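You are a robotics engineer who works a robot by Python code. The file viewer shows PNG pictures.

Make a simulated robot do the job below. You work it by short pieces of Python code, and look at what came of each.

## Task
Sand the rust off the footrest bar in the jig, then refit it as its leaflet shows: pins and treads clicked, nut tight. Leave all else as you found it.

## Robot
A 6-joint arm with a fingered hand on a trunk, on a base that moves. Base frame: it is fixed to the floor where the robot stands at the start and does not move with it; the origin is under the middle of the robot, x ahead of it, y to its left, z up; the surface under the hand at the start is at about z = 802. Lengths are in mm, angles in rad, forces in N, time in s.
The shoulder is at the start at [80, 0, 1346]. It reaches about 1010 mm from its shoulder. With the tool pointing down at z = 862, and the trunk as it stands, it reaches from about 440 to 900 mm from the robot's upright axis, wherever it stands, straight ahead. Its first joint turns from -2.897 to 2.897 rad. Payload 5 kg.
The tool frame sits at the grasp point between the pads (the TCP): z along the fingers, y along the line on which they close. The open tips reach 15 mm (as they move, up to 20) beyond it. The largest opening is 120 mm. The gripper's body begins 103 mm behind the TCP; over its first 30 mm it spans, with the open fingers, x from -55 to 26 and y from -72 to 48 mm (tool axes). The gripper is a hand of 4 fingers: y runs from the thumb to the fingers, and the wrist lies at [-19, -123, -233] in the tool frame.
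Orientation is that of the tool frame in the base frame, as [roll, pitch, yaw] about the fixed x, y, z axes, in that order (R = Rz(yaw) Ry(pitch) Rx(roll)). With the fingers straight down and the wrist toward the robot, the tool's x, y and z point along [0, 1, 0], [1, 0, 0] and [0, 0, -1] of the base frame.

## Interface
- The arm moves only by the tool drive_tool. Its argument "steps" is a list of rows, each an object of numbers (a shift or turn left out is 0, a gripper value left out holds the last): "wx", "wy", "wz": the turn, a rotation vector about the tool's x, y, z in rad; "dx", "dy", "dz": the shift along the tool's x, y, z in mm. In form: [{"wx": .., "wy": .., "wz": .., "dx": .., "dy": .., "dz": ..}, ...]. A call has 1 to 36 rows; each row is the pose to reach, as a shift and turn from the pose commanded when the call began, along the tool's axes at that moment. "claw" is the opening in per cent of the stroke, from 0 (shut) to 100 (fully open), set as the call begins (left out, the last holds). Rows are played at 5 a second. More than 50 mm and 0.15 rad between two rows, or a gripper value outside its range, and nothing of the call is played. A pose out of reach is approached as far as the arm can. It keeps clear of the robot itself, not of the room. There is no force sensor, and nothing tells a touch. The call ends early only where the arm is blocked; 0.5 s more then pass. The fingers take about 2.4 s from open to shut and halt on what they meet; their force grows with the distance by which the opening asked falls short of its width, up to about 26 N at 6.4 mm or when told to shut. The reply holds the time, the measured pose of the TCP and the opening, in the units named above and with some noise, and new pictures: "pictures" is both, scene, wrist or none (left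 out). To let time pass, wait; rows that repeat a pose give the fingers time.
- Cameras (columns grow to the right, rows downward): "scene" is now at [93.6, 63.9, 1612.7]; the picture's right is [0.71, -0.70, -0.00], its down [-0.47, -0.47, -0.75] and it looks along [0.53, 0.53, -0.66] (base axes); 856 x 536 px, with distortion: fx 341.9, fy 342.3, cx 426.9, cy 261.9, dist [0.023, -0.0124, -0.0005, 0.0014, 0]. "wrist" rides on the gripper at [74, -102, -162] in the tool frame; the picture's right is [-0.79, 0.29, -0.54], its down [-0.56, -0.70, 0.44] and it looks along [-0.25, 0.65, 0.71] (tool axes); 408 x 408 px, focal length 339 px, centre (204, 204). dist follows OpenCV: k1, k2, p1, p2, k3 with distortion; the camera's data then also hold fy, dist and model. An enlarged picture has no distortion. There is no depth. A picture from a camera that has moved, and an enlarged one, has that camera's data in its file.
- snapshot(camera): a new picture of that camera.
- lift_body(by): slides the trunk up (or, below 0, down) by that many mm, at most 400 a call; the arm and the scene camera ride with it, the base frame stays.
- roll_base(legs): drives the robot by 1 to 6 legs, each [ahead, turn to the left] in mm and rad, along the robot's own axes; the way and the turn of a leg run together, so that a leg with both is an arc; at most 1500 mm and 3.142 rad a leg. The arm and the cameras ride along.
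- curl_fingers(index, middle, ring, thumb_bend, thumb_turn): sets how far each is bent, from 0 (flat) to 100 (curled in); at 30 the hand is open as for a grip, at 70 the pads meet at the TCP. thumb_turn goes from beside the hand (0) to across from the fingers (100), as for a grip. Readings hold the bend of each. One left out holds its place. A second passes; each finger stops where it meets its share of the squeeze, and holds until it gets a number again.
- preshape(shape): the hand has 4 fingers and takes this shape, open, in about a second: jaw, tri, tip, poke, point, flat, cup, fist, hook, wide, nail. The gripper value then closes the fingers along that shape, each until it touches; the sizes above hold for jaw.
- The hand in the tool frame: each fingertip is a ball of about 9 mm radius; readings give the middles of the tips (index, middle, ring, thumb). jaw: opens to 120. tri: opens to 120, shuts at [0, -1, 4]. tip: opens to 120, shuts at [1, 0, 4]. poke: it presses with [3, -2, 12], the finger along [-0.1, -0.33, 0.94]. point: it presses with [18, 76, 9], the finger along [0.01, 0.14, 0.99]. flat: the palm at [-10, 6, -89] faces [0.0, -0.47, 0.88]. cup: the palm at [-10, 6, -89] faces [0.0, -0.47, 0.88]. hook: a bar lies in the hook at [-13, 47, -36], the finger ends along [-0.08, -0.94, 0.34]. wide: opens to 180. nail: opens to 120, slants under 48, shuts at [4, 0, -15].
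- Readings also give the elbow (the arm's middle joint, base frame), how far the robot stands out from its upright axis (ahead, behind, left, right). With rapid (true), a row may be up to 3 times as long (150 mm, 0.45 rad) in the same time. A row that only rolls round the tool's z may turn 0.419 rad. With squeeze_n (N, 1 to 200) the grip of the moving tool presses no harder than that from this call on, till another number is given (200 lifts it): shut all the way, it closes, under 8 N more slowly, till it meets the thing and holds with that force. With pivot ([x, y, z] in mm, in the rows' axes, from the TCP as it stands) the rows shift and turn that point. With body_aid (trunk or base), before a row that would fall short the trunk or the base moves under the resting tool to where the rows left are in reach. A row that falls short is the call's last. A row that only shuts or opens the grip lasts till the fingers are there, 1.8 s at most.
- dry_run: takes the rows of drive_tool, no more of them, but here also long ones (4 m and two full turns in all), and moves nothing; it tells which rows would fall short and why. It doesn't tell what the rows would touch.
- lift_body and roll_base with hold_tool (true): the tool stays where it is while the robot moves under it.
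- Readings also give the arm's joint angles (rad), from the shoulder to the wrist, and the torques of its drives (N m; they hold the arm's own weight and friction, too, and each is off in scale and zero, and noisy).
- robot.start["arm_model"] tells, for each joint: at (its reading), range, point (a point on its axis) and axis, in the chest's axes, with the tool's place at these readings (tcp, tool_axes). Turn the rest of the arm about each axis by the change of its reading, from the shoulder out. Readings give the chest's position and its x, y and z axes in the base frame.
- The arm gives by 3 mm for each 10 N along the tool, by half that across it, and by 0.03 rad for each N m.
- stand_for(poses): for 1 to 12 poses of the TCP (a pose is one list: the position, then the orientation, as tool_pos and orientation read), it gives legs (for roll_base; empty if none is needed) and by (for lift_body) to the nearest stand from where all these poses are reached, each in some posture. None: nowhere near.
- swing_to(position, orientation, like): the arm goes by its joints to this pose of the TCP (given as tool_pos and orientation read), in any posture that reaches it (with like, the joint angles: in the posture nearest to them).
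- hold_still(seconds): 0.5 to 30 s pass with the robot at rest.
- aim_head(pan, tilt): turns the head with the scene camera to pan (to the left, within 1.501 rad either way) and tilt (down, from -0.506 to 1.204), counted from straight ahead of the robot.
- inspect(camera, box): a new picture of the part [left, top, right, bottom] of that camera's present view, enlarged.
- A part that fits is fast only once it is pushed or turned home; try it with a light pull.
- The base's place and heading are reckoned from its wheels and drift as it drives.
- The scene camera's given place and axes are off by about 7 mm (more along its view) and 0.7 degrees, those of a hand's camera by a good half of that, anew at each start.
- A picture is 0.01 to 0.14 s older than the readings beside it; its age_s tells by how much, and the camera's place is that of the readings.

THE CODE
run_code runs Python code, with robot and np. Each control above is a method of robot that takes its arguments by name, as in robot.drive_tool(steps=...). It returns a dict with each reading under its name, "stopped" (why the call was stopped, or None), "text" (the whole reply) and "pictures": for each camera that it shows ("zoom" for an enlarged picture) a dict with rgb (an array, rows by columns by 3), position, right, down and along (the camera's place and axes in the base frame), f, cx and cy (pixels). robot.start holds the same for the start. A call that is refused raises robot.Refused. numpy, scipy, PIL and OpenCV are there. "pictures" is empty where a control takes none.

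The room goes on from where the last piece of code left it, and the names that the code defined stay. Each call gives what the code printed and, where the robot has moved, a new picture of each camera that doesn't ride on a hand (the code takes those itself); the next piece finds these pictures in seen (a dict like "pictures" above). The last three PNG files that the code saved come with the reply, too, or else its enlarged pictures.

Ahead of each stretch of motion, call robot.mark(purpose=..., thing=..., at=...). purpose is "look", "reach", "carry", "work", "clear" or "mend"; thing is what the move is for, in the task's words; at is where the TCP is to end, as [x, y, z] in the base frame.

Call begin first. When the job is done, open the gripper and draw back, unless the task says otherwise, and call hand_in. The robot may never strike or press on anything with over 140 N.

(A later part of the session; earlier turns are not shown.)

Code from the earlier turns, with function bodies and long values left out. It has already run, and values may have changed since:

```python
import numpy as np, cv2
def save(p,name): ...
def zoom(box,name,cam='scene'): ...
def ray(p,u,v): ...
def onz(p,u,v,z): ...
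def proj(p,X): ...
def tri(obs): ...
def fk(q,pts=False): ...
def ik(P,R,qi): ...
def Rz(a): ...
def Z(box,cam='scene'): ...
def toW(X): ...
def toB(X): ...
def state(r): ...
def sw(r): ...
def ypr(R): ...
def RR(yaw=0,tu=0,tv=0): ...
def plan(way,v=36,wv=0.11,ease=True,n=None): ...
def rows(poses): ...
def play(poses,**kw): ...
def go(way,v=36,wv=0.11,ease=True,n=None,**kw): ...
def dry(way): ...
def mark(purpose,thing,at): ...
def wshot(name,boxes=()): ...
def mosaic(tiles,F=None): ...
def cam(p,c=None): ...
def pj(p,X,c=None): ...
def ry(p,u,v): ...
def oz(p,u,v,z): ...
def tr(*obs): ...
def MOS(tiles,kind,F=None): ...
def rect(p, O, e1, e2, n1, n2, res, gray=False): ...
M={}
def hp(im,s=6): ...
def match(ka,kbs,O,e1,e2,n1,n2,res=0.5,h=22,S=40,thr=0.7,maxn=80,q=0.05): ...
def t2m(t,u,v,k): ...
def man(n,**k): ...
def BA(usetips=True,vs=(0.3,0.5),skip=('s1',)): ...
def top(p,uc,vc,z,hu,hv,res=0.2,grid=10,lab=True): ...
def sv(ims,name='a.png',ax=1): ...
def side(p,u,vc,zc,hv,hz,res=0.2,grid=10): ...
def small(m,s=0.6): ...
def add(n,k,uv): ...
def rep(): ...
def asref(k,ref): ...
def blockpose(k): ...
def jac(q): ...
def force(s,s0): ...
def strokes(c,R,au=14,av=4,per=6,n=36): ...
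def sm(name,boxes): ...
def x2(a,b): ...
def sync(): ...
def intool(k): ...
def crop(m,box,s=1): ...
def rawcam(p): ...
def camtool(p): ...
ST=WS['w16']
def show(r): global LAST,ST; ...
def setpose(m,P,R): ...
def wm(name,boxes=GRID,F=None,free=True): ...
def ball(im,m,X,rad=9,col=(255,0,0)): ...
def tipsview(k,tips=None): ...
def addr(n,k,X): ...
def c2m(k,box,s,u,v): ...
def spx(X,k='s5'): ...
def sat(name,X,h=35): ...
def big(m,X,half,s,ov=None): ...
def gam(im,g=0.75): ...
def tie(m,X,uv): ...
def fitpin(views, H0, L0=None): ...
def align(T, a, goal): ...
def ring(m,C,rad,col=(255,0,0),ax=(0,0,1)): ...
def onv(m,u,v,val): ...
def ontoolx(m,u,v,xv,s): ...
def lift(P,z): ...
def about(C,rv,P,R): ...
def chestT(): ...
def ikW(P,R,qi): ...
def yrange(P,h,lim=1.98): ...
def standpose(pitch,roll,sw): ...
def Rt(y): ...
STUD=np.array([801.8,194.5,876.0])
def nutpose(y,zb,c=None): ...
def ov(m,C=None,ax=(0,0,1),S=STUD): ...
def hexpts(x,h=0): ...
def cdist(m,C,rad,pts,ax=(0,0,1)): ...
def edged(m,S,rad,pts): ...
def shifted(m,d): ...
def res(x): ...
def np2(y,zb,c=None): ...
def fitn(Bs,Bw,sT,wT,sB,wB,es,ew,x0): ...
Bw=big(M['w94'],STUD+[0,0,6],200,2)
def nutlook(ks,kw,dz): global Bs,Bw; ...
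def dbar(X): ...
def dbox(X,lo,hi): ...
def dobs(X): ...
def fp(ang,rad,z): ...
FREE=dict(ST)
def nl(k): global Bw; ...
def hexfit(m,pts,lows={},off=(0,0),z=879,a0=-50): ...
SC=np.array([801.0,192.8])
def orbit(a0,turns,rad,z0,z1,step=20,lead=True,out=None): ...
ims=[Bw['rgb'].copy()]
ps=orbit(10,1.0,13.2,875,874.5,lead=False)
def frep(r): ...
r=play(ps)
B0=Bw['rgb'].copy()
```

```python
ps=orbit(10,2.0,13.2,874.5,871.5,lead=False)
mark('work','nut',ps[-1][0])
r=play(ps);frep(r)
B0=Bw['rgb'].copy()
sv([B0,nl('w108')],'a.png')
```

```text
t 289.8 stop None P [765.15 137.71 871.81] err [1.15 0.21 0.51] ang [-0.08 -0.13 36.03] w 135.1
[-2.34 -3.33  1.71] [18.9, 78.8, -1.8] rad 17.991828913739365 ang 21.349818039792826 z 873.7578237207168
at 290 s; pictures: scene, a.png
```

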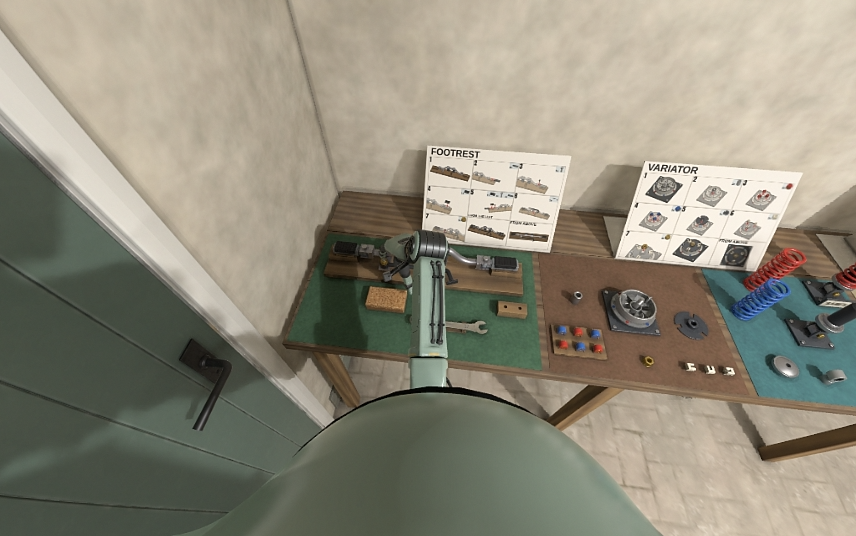

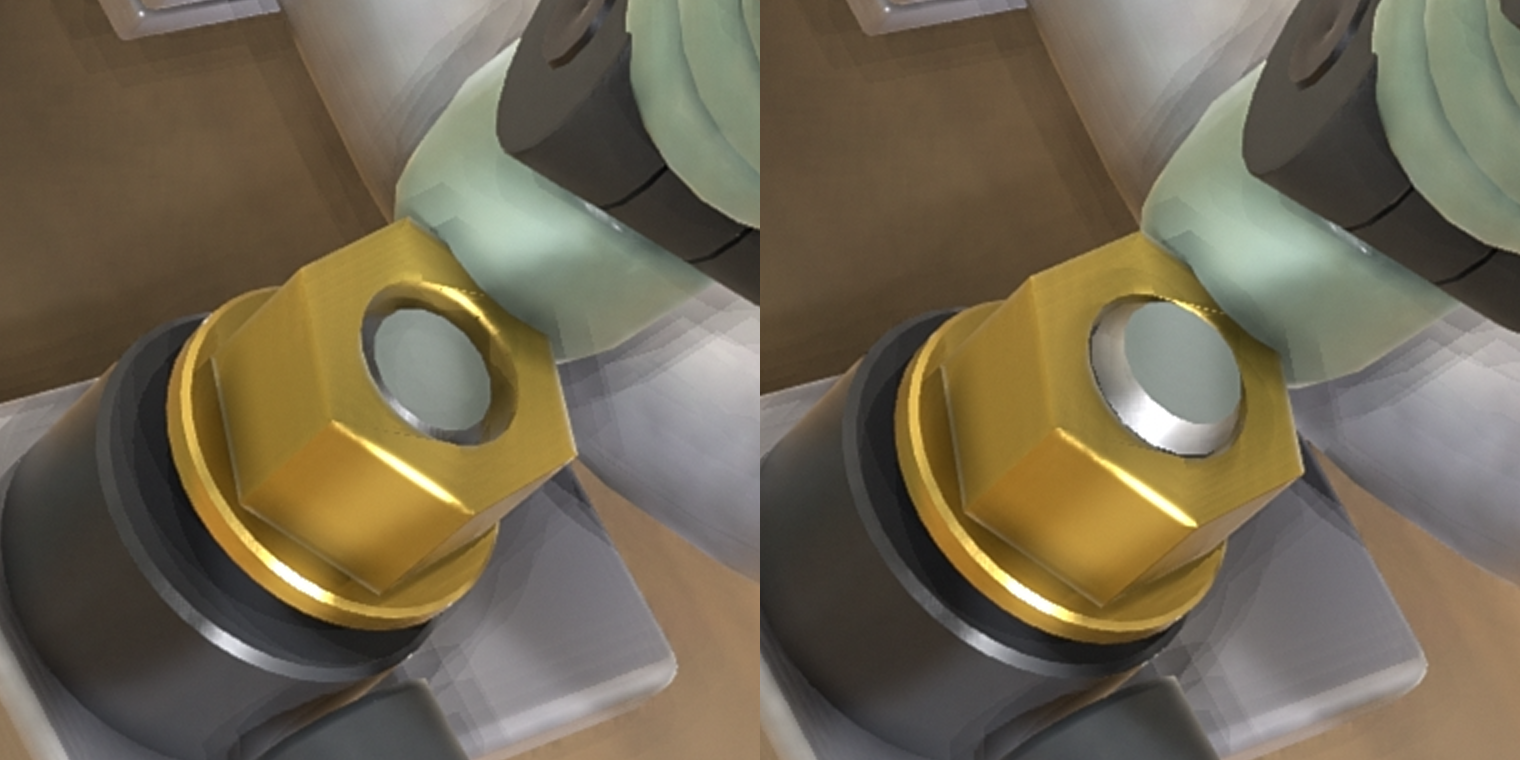

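```python
ps=orbit(10,1.0,13.2,871.5,871.0,lead=False)
mark('work','nut',ps[-1][0])
r=play(ps);frep(r)
B0=Bw['rgb'].copy()
sv([B0,nl('w109')],'a.png')
```

```text
t 293.9 stop None P [764.94 135.53 871.49] err [ 0.94 -1.98  0.69] ang [ 0.13 -0.13 35.85] w 134.9
[-3.26 -1.77  1.91] [18.0, 78.3, -2.5] rad 17.15601905527136 ang 10.6410649406579 z 874.2127793168272
at 294 s; pictures: scene, a.png
```

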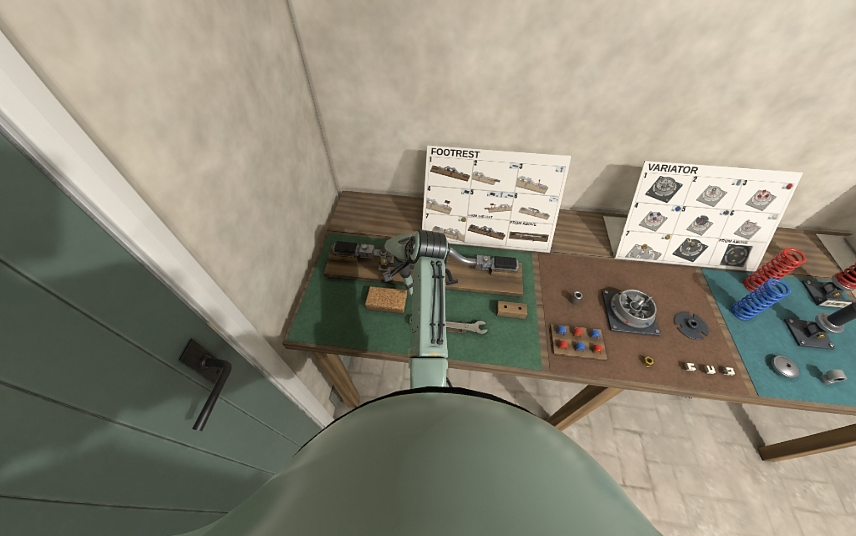

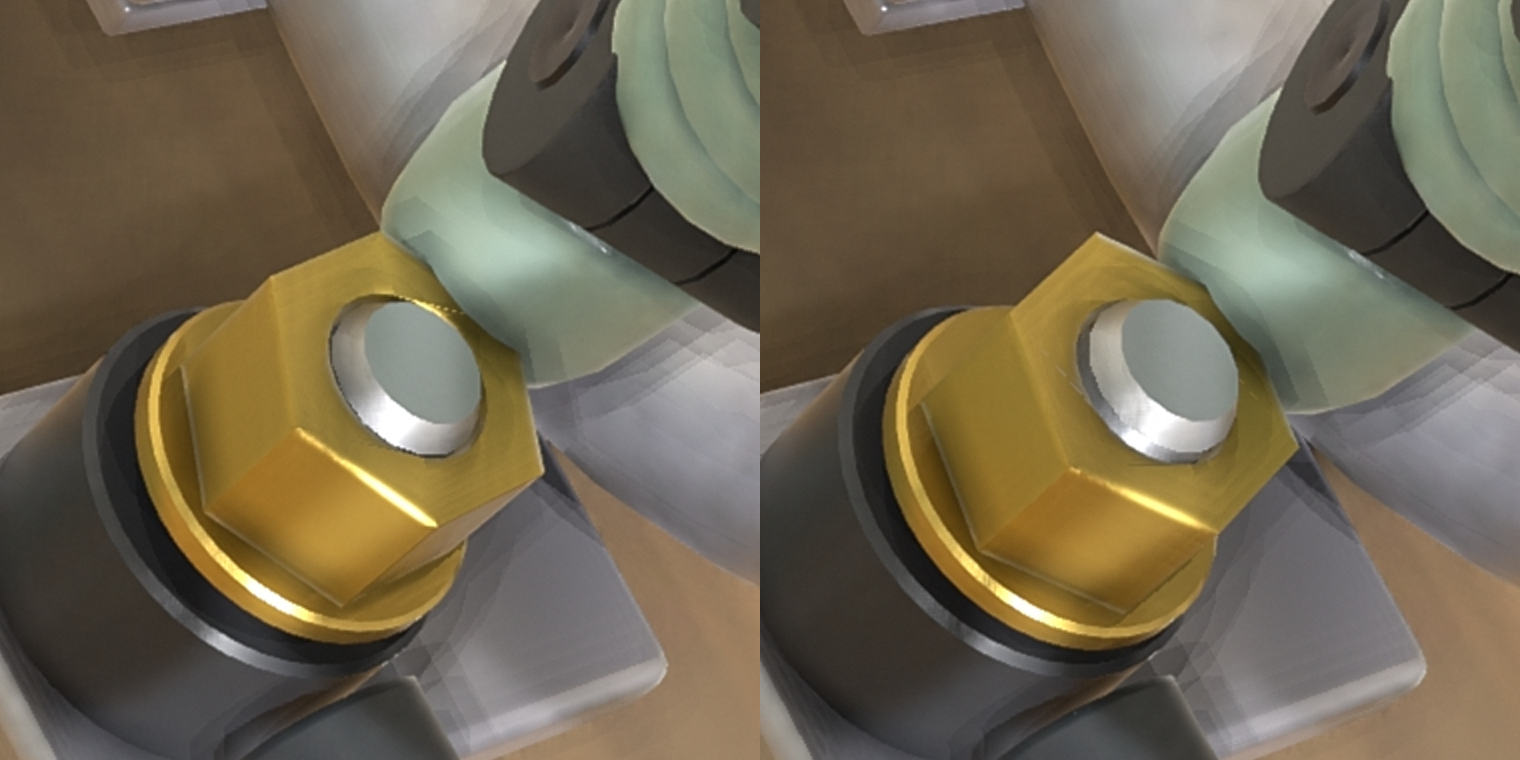

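```python
m=big(M['w109'],STUD-[0,0,10],135,4);sv(gam(m['rgb'],0.6),'a.png')
sat('s72',STUD);sv(gam(big(M['s72'],STUD,55,7)['rgb'],0.7),'b.png')
```

```text
at 294 s; pictures: a.png, b.png
```

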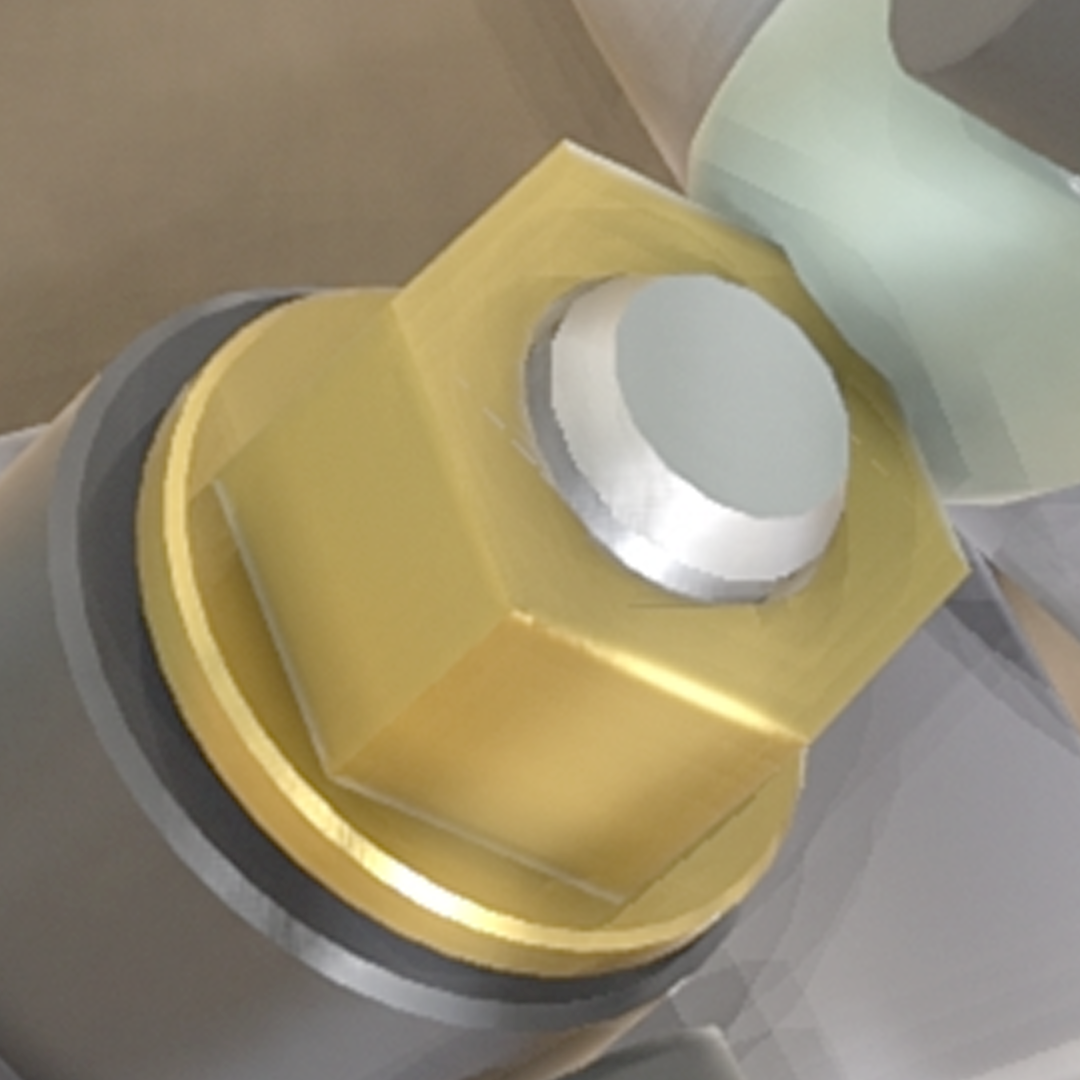

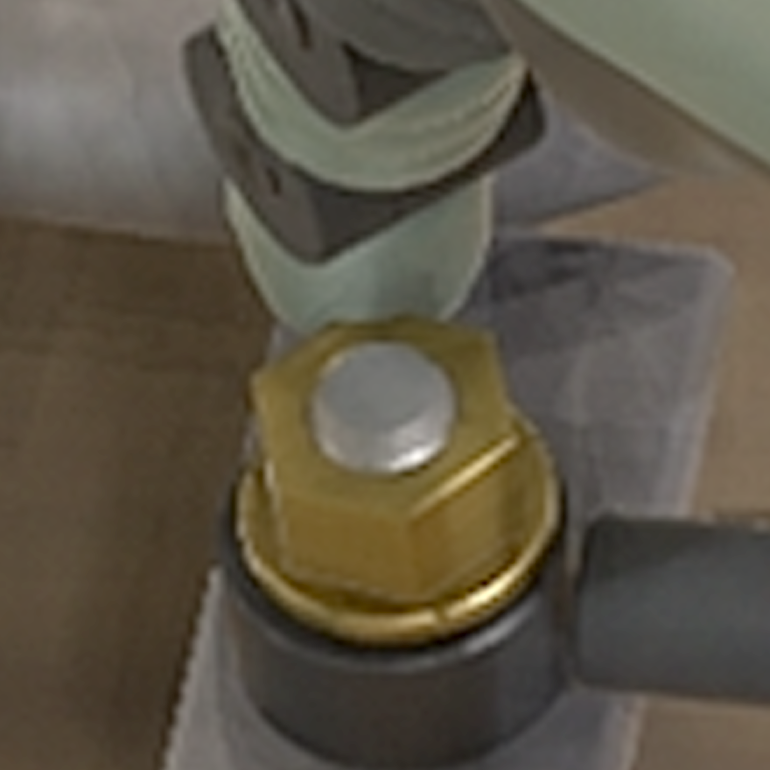

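```python
ps=[fp(a,12.5,869.8) for a in (-5,-20,-35,-50)]
mark('work','nut',ps[-1][0])
r=play(ps);frep(r)
B0=Bw['rgb'].copy()
sv([B0,nl('w110')],'a.png')
sat('s73',STUD);sv(gam(big(M['s73'],STUD,55,7)['rgb'],0.7),'b.png')
```

```text
t 295.0 stop None P [759.8  123.84 870.88] err [ 0.77 -1.8   1.28] ang [-0.01 -0.11 35.38] w 135.0
[-5.79 -0.88  2.93] [16.1, 79.3, -1.8] rad 17.267032823676203 ang -35.0626958491174 z 872.8276839410299
at 295 s; pictures: scene, a.png, b.png
```

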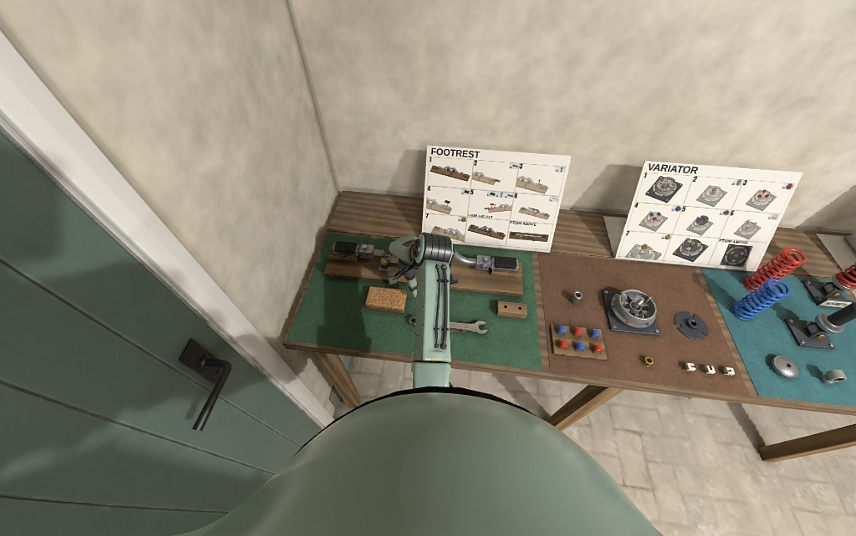

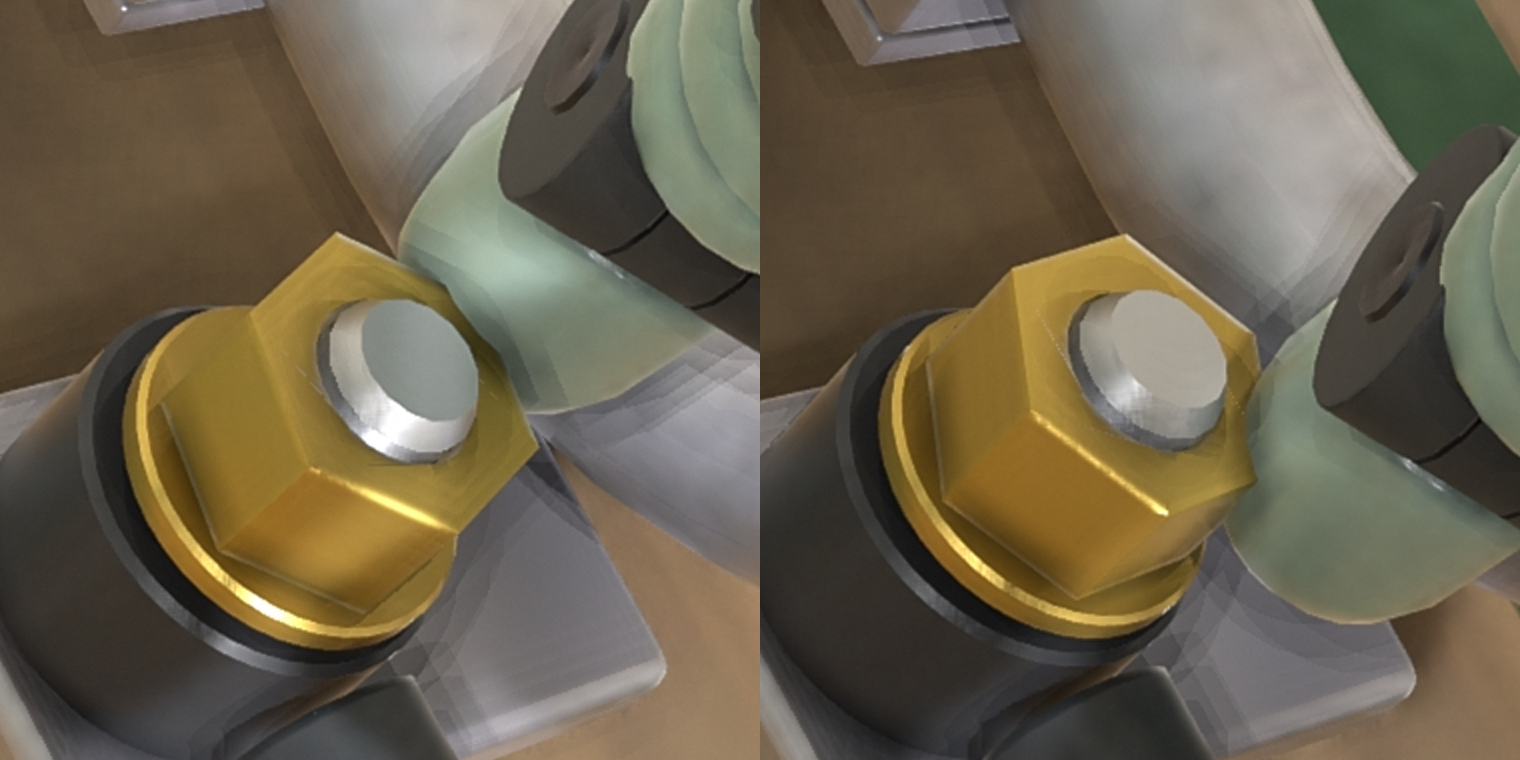

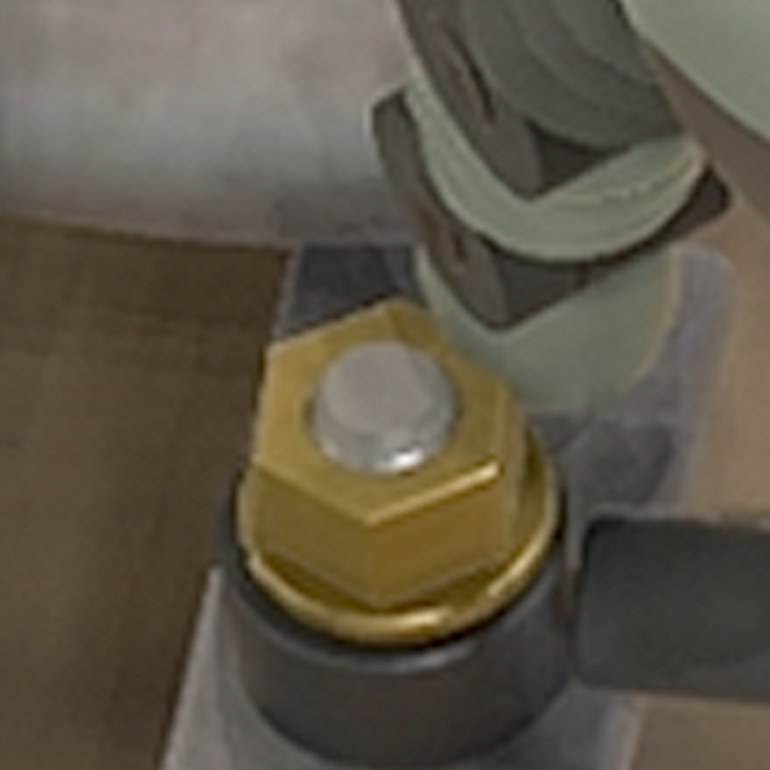

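```python
ps=[fp(a,12.4,870.2 if a>-130 else 869.6) for a in range(-70,-351,-20)]
mark('work','nut',ps[-1][0])
r=play(ps);frep(r)
sv([B0,nl('w111')],'a.png')
sat('s74',STUD);sv(gam(big(M['s74'],STUD,55,7)['rgb'],0.7),'b.png')
```

```text
t 298.3 stop None P [763.77 136.39 870.47] err [ 0.56 -0.98  1.07] ang [ 0.08 -0.02 36.07] w 136.2
[-2.9  -4.12  1.48] [18.7, 80.5, -2.3] rad 17.89987905537583 ang 19.899488308307244 z 872.8217297418636
at 298 s; pictures: scene, a.png, b.png
```

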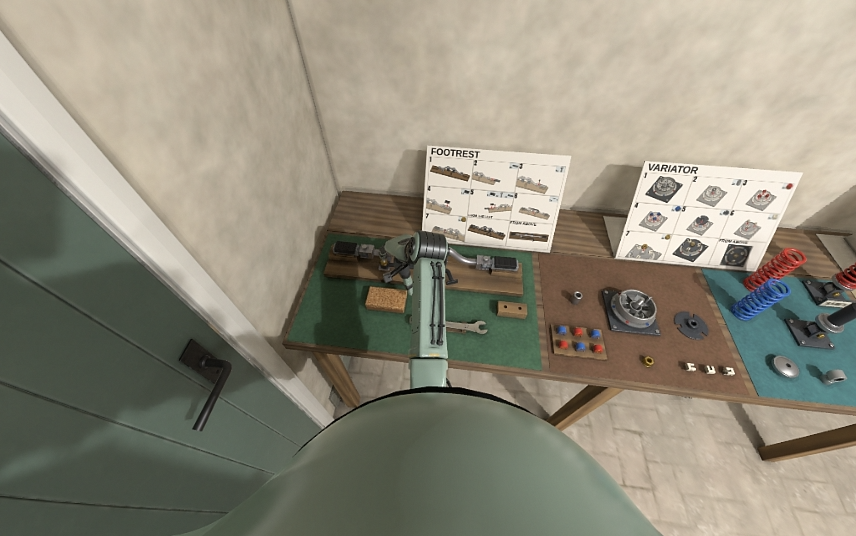

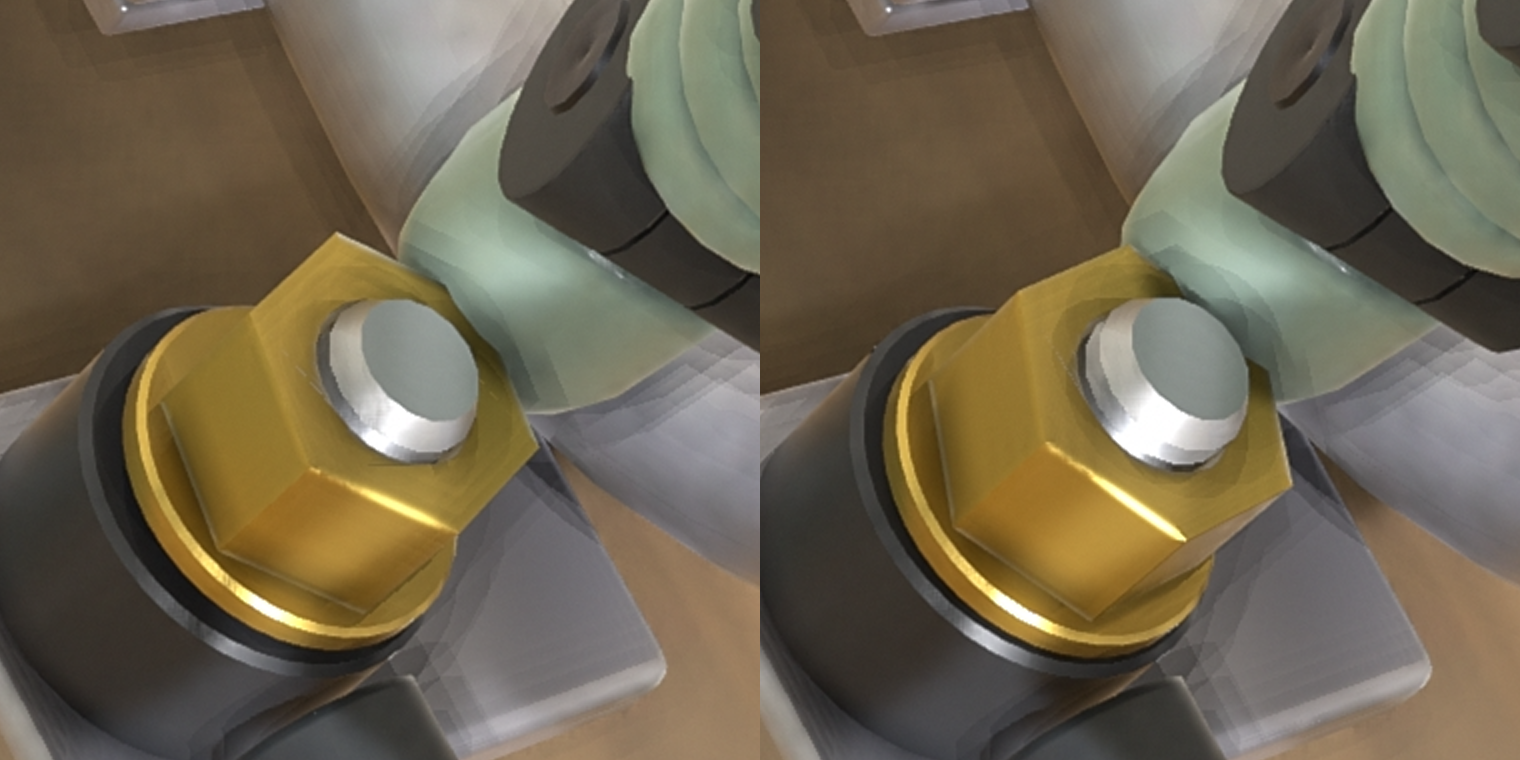

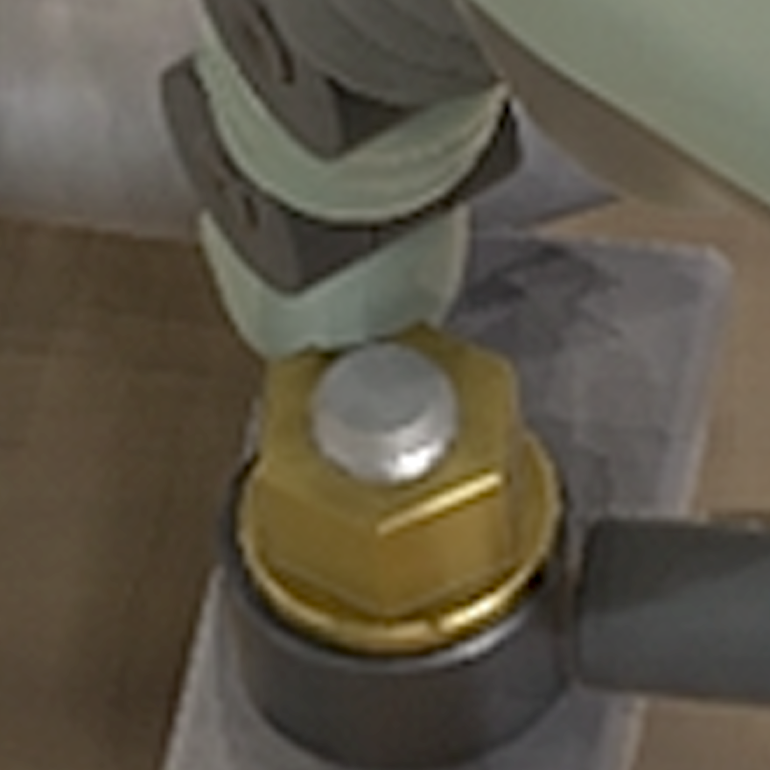

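```python
B0=Bw['rgb'].copy()
mark('work','nut',fp(-50,12.4,869.3)[0])
r=play([fp(a,12.4,869.3) for a in (-5,-20)]);frep(r)
B1=nl('w112').copy()
r=play([fp(a,12.4,869.3) for a in (-35,-50)]);frep(r)
sv([cv2.resize(i,None,fx=.68,fy=.68,interpolation=cv2.INTER_AREA) for i in [B0,B1,nl('w113')]],'a.png')
sat('s75',STUD);sv(gam(big(M['s75'],STUD,55,7)['rgb'],0.7),'b.png')
```

```text
t 299.2 stop None P [763.94 130.06 869.97] err [ 1.29 -0.91  0.87] ang [ 0.01 -0.16 35.51] w 134.5
[-4.78 -0.85  1.78] [16.8, 78.9, -2.4] rad 17.70911363979097 ang -10.556298584401357 z 872.5848781559873
t 300.0 stop None P [760.27 124.36 869.16] err [ 1.3  -1.35  0.06] ang [ 0.03 -0.04 35.41] w 134.8
[-4.57 -0.77  1.12] [16.8, 78.9, -2.4] rad 16.531560204075287 ang -33.13506032954522 z 871.6263900568925
at 300 s; pictures: scene, a.png, b.png
```

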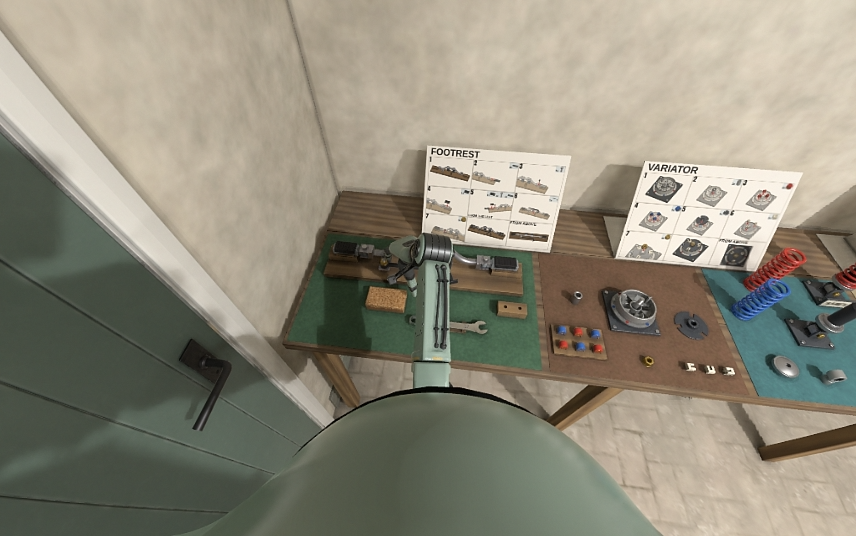

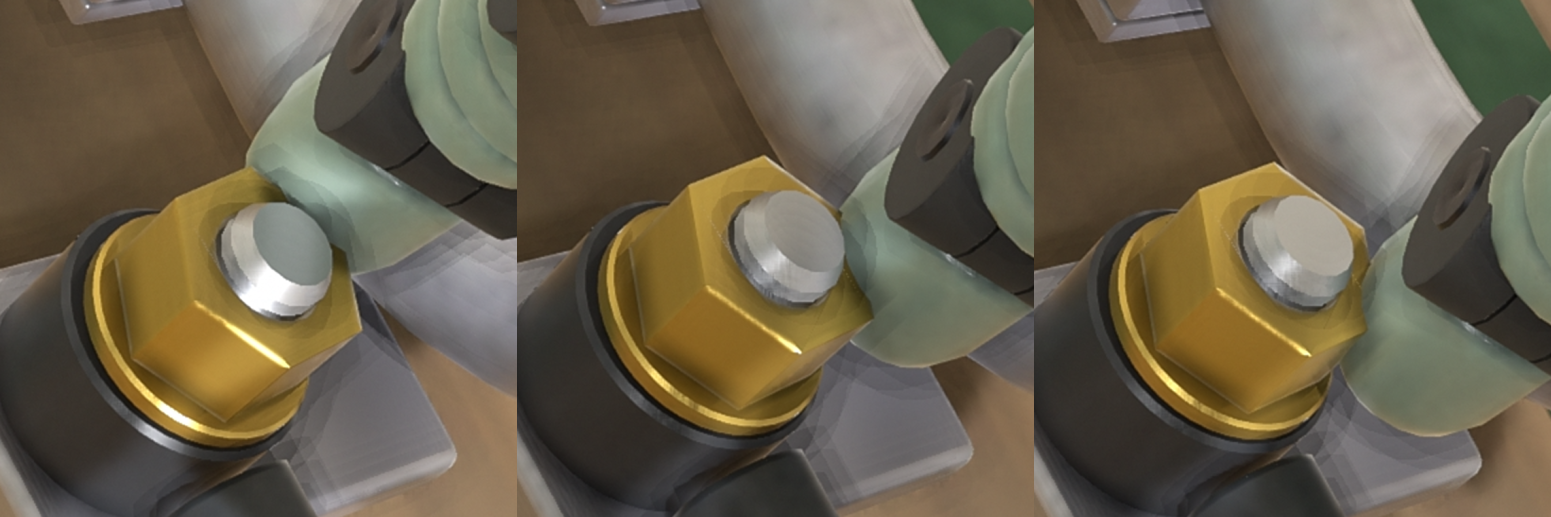

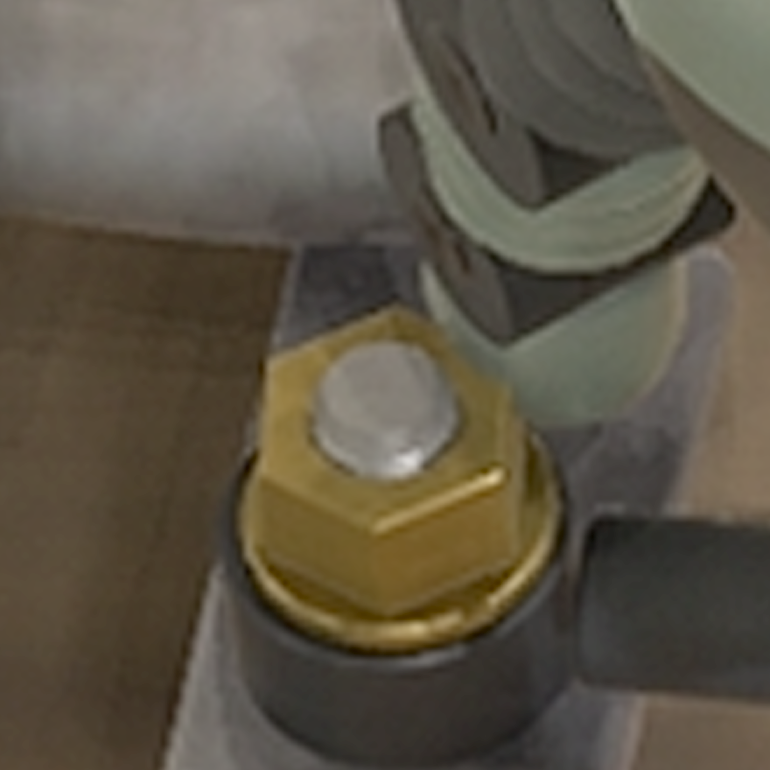

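```python
cands=[]
for k,m in M.items():
    try:
        for X in ([648,81,820],):
            u,v=pj(m,np.array(X,float));o,Rc=cam(m)
            if 0<u<m['rgb'].shape[1] and 0<v<m['rgb'].shape[0] and (np.array(X)-o)@Rc[:,2]>0 and m['mask'][int(v),int(u)]>0:
                cands.append((k,round(m['f']/np.linalg.norm(o-X),2),o.round()))
    except Exception as e: pass
print(cands)
sm('s76',[[395,290,537,379]])
sv([gam(top(M[k],648,-10,821,40,125,0.16),0.8) for k in ('s1','s76')],'a.png',ax=0)
```

```text
[('s1', np.float64(2.17), array([ 104.,   -9., 1599.])), ('s3', np.float64(2.3), array([ 208.,   -0., 1599.])), ('w30', np.float64(5.28), array([ 610.,  143., 1008.])), ('w31', np.float64(9.25), array([610., 145., 979.])), ('w32', np.float64(9.24), array([610., 145., 980.])), ('w62', np.float64(4.57), array([ 535.,  337., 1006.])), ('w63', np.float64(4.76), array([536., 338., 979.])), ('w64', np.float64(4.76), array([536., 338., 981.])), ('w65', np.float64(4.59), array([ 536.,  339., 1001.])), ('w66', np.float64(4.76), array([526., 338., 974.])), ('w67', np.float64(4.75), array([526., 338., 974.])), ('w68', np.float64(4.67), array([526., 338., 986.])), ('s48', np.float64(2.3), array([ 208.,   -0., 1598.])), ('w69', np.float64(4.73), array([535., 331., 995.])), ('s49', np.float64(2.3), array([ 208.,   -0., 1599.])), ('s50', np.float64(2.3), array([ 208.,   -0., 1599.])), ('w72', np.float64(4.94), array([536., 330., 969.])), ('s51', np.float64(2.3), array([ 208.,    0., 1598.])), ('w73', np.float64(6.53), array([536., 330., 969.])), ('s52', np.float64(2.3), array([ 208.,    0., 1598.])), ('s54', np.float64(2.3), array([ 208.,    0., 1599.])), ('s55', np.float64(2.3), array([ 208.,   -0., 1598.])), ('s56', np.float64(2.3), array([ 208.,   -0., 1599.])), ('w82', np.float64(6.15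), array([ 767.,  126., 1006.])), ('s57', np.float64(2.14), array([ 208.,   -0., 1672.])), ('w83', np.float64(6.86), array([769., 128., 974.])), ('w84', np.float64(4.89), array([784., 136., 980.])), ('s58', np.float64(2.14), array([ 209.,   -0., 1672.])), ('s59', np.float64(2.14), array([ 208.,   -1., 1672.])), ('s60', np.float64(2.14), array([ 208.,   -1., 1672.])), ('s61', np.float64(2.15), array([ 208.,   -0., 1672.]))]
at 300 s; pictures: a.png
```

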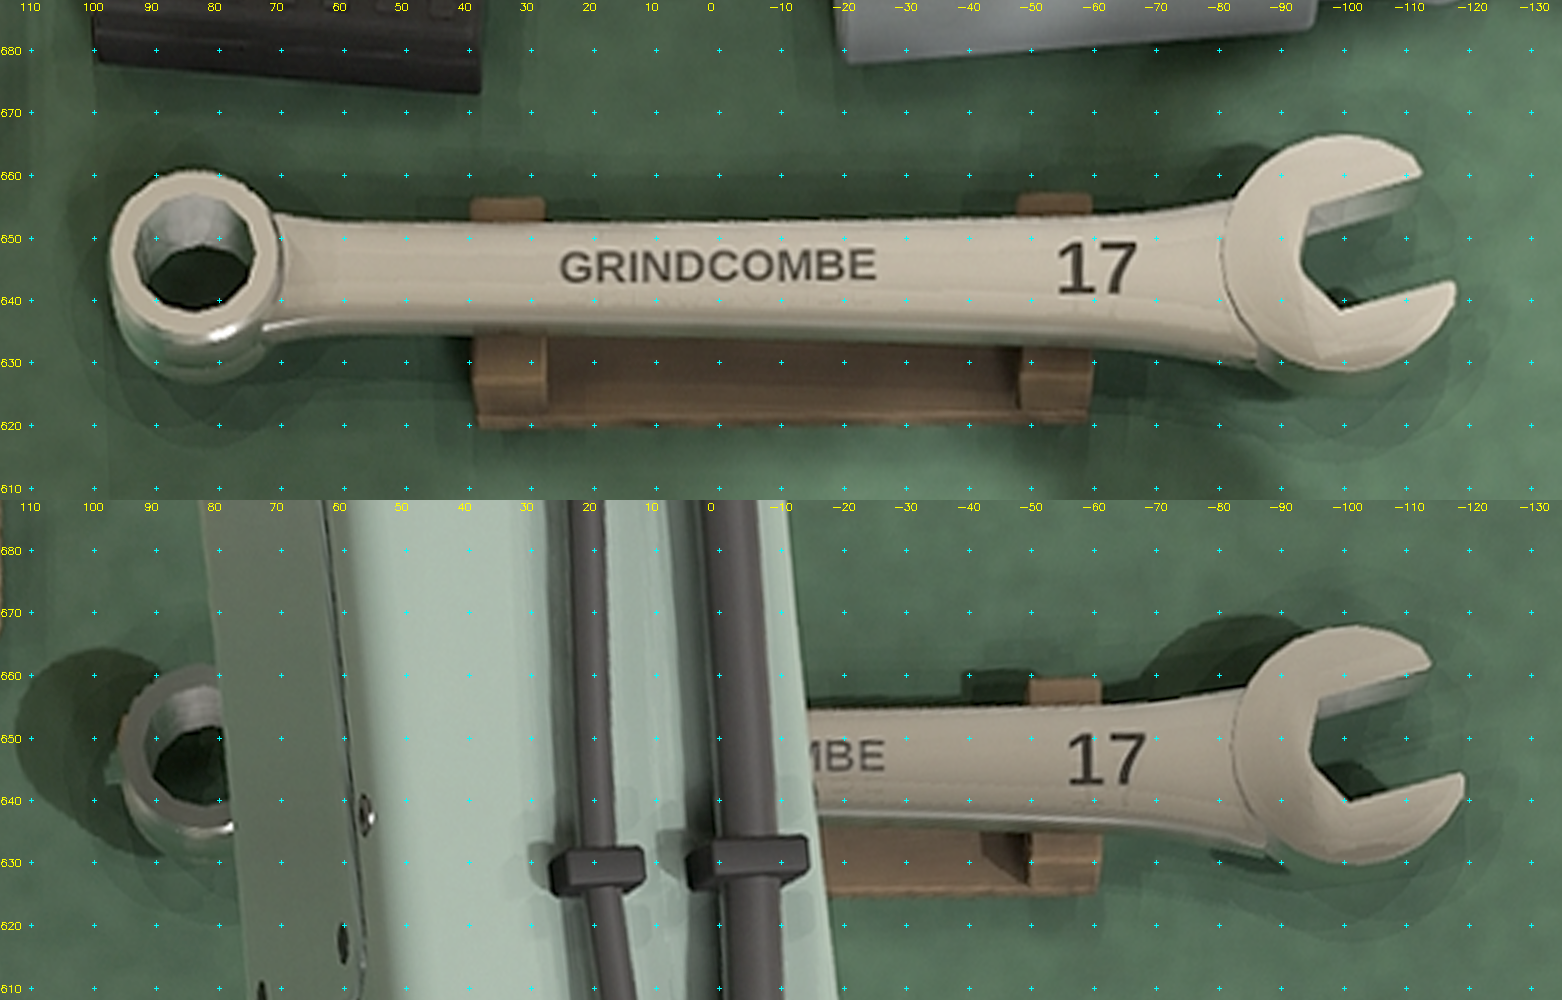

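```python
ims=[]
for k,h,s in (('w31',230,1.6),('w83',190,2),('w73',170,2.2),('w82',190,2)):
    ims.append(cv2.resize(gam(big(M[k],[648,72,818],h,s)['rgb'],0.8),(760,760)))
sv([np.hstack(ims[:2]),np.hstack(ims[2:])],'a.png',ax=0)
sv(gam(top(M['s3'],648,-10,821,40,125,0.16),0.8),'b.png')
```

```text
at 300 s; pictures: a.png, b.png
```

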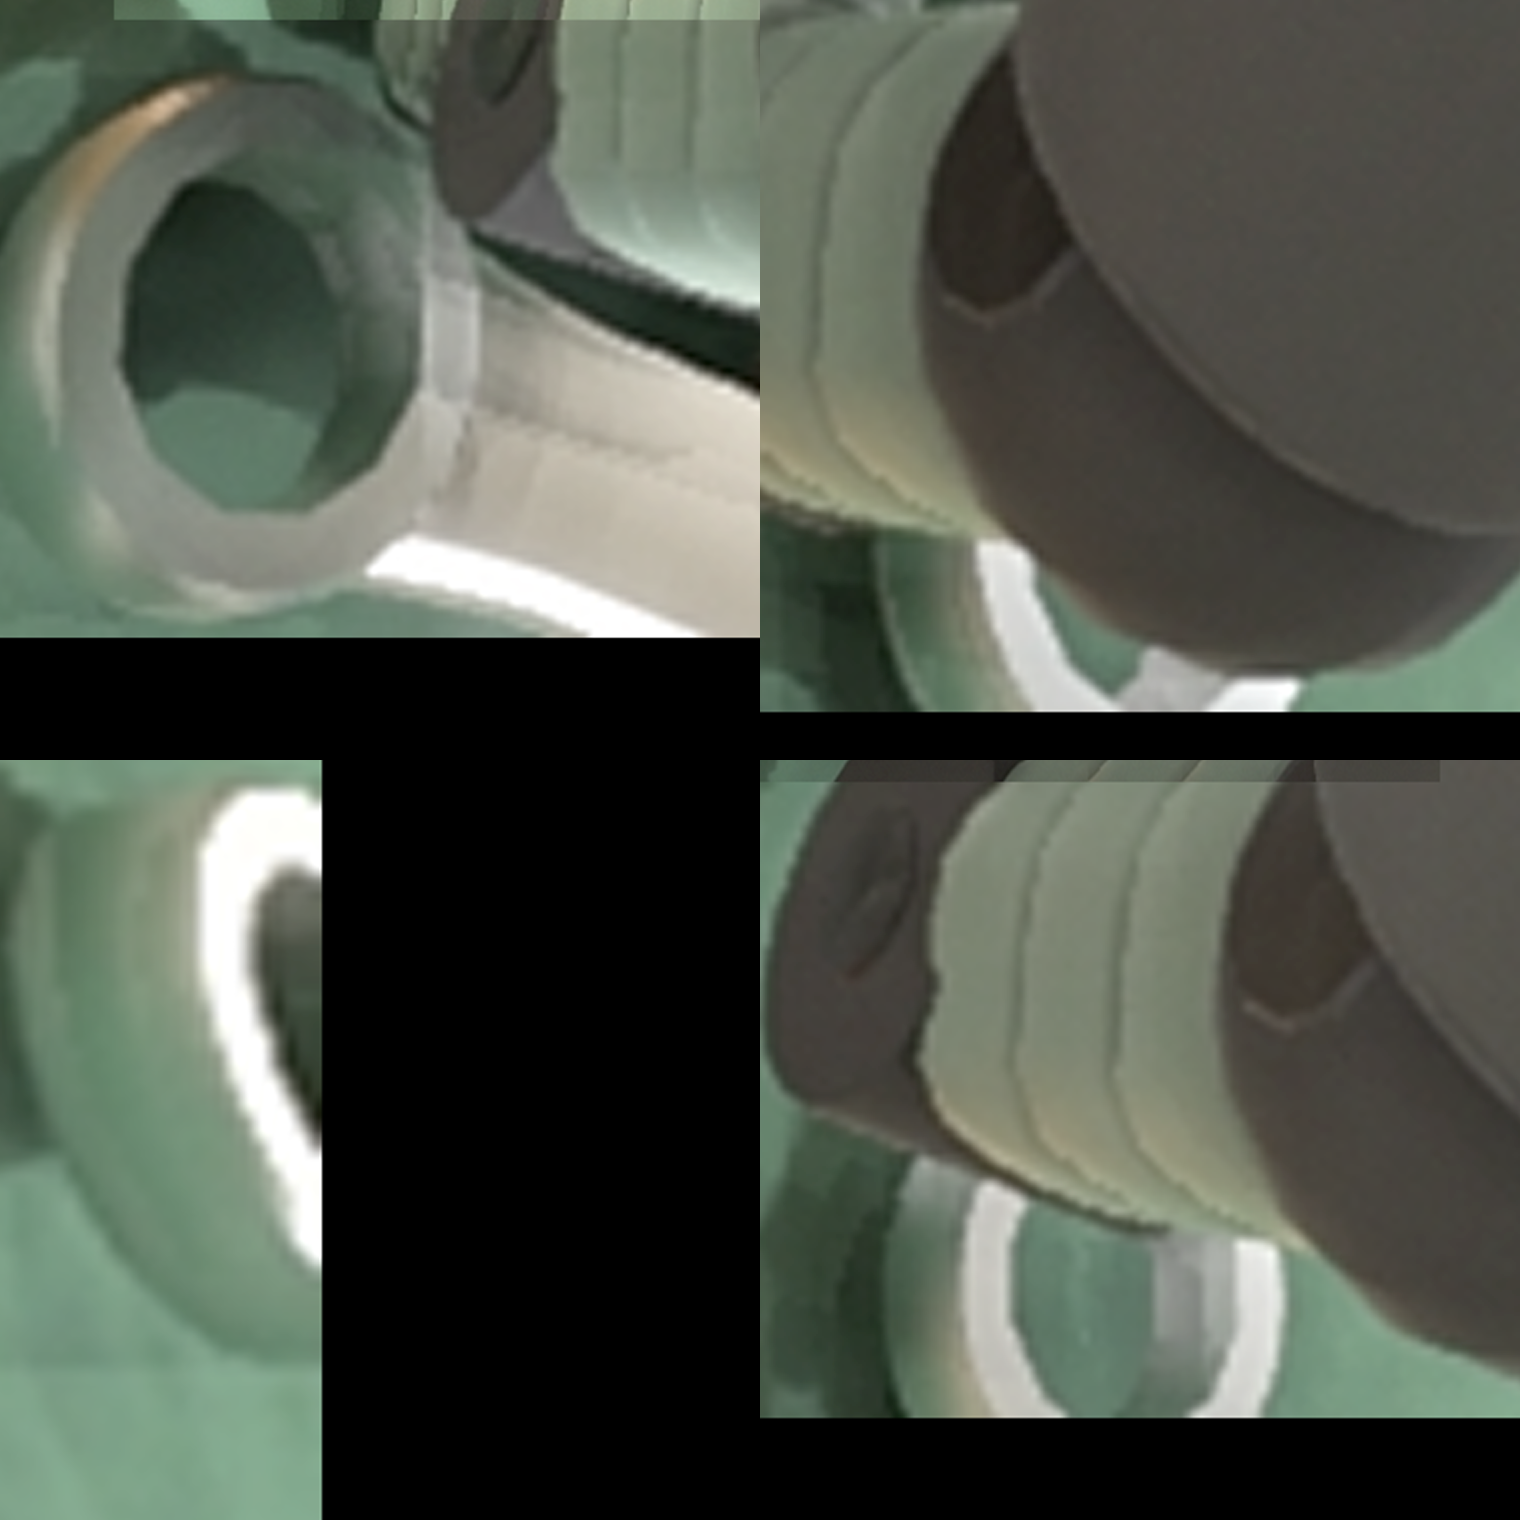

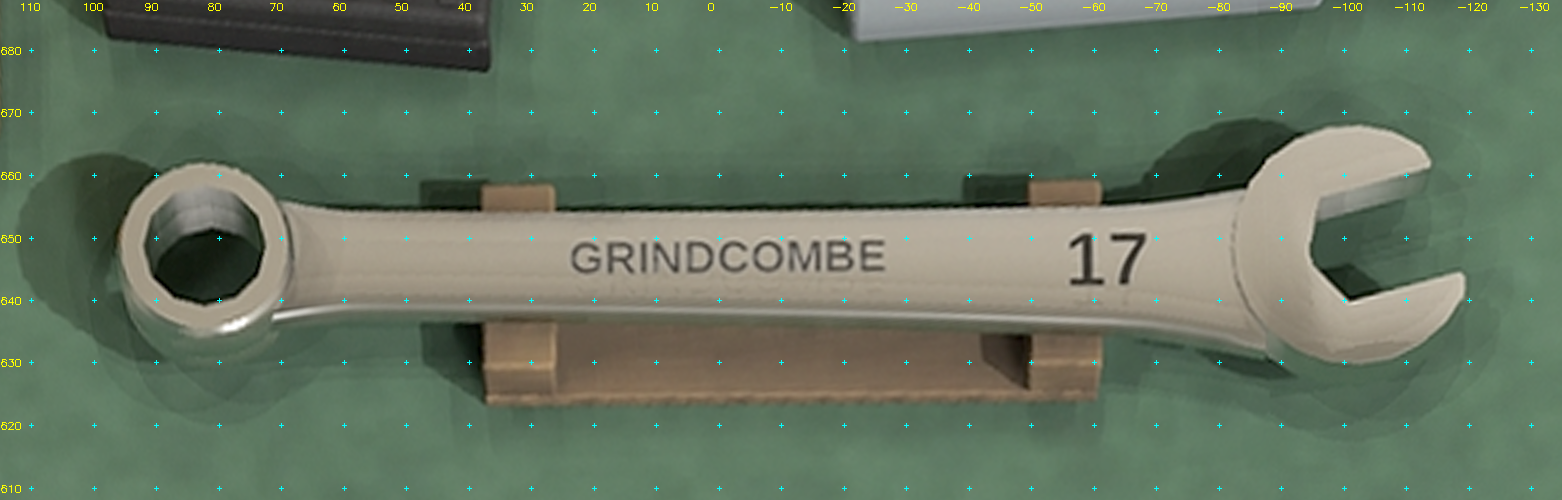

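```python
RS=RR(0,0,0)
H=np.array([648,2,880.])
way=[fp(-55,19,873),fp(-75,24,897),(np.array([715,85,903.]),RR(24,0,0)),(H,RS)]
print(dry(way)[:100])
mark('reach','spanner',H)
r=go(way,v=30)
r=robot.preshape(shape='tri');show(r);print(r['fingertips'])
sat('s77',STUD);wm('w114')
sv([gam(big(M['s77'],STUD,55,7)['rgb'],0.7),robot.snapshot(camera='wrist')['pictures']['wrist']['rgb']],'a.png')
sv(gam(top(M['w114'],648,-10,820,40,125,0.16),0.8),'b.png')
```

```text
every row is in reach
fingertips at the last pose, as now bent (base frame): [[712.0, 145.0, 882.0],
t 302.3 stop None P [647.22   0.46 881.37] err [-0.78 -1.54  1.37] ang [ 0.04 -0.13  0.19] w 131.3
t 303.2 stop None P [647.17   0.75 881.28] err [-0.83 -1.25  1.28] ang [-0.11 -0.05  0.3 ] w 113.8
[[12.6, 68.1, 4.5], [-11.5, 64.8, 5.0], [-32.6, -8.8, -66.3], [0.3, -69.9, 1.8]]
at 303 s; pictures: scene, a.png, b.png
```

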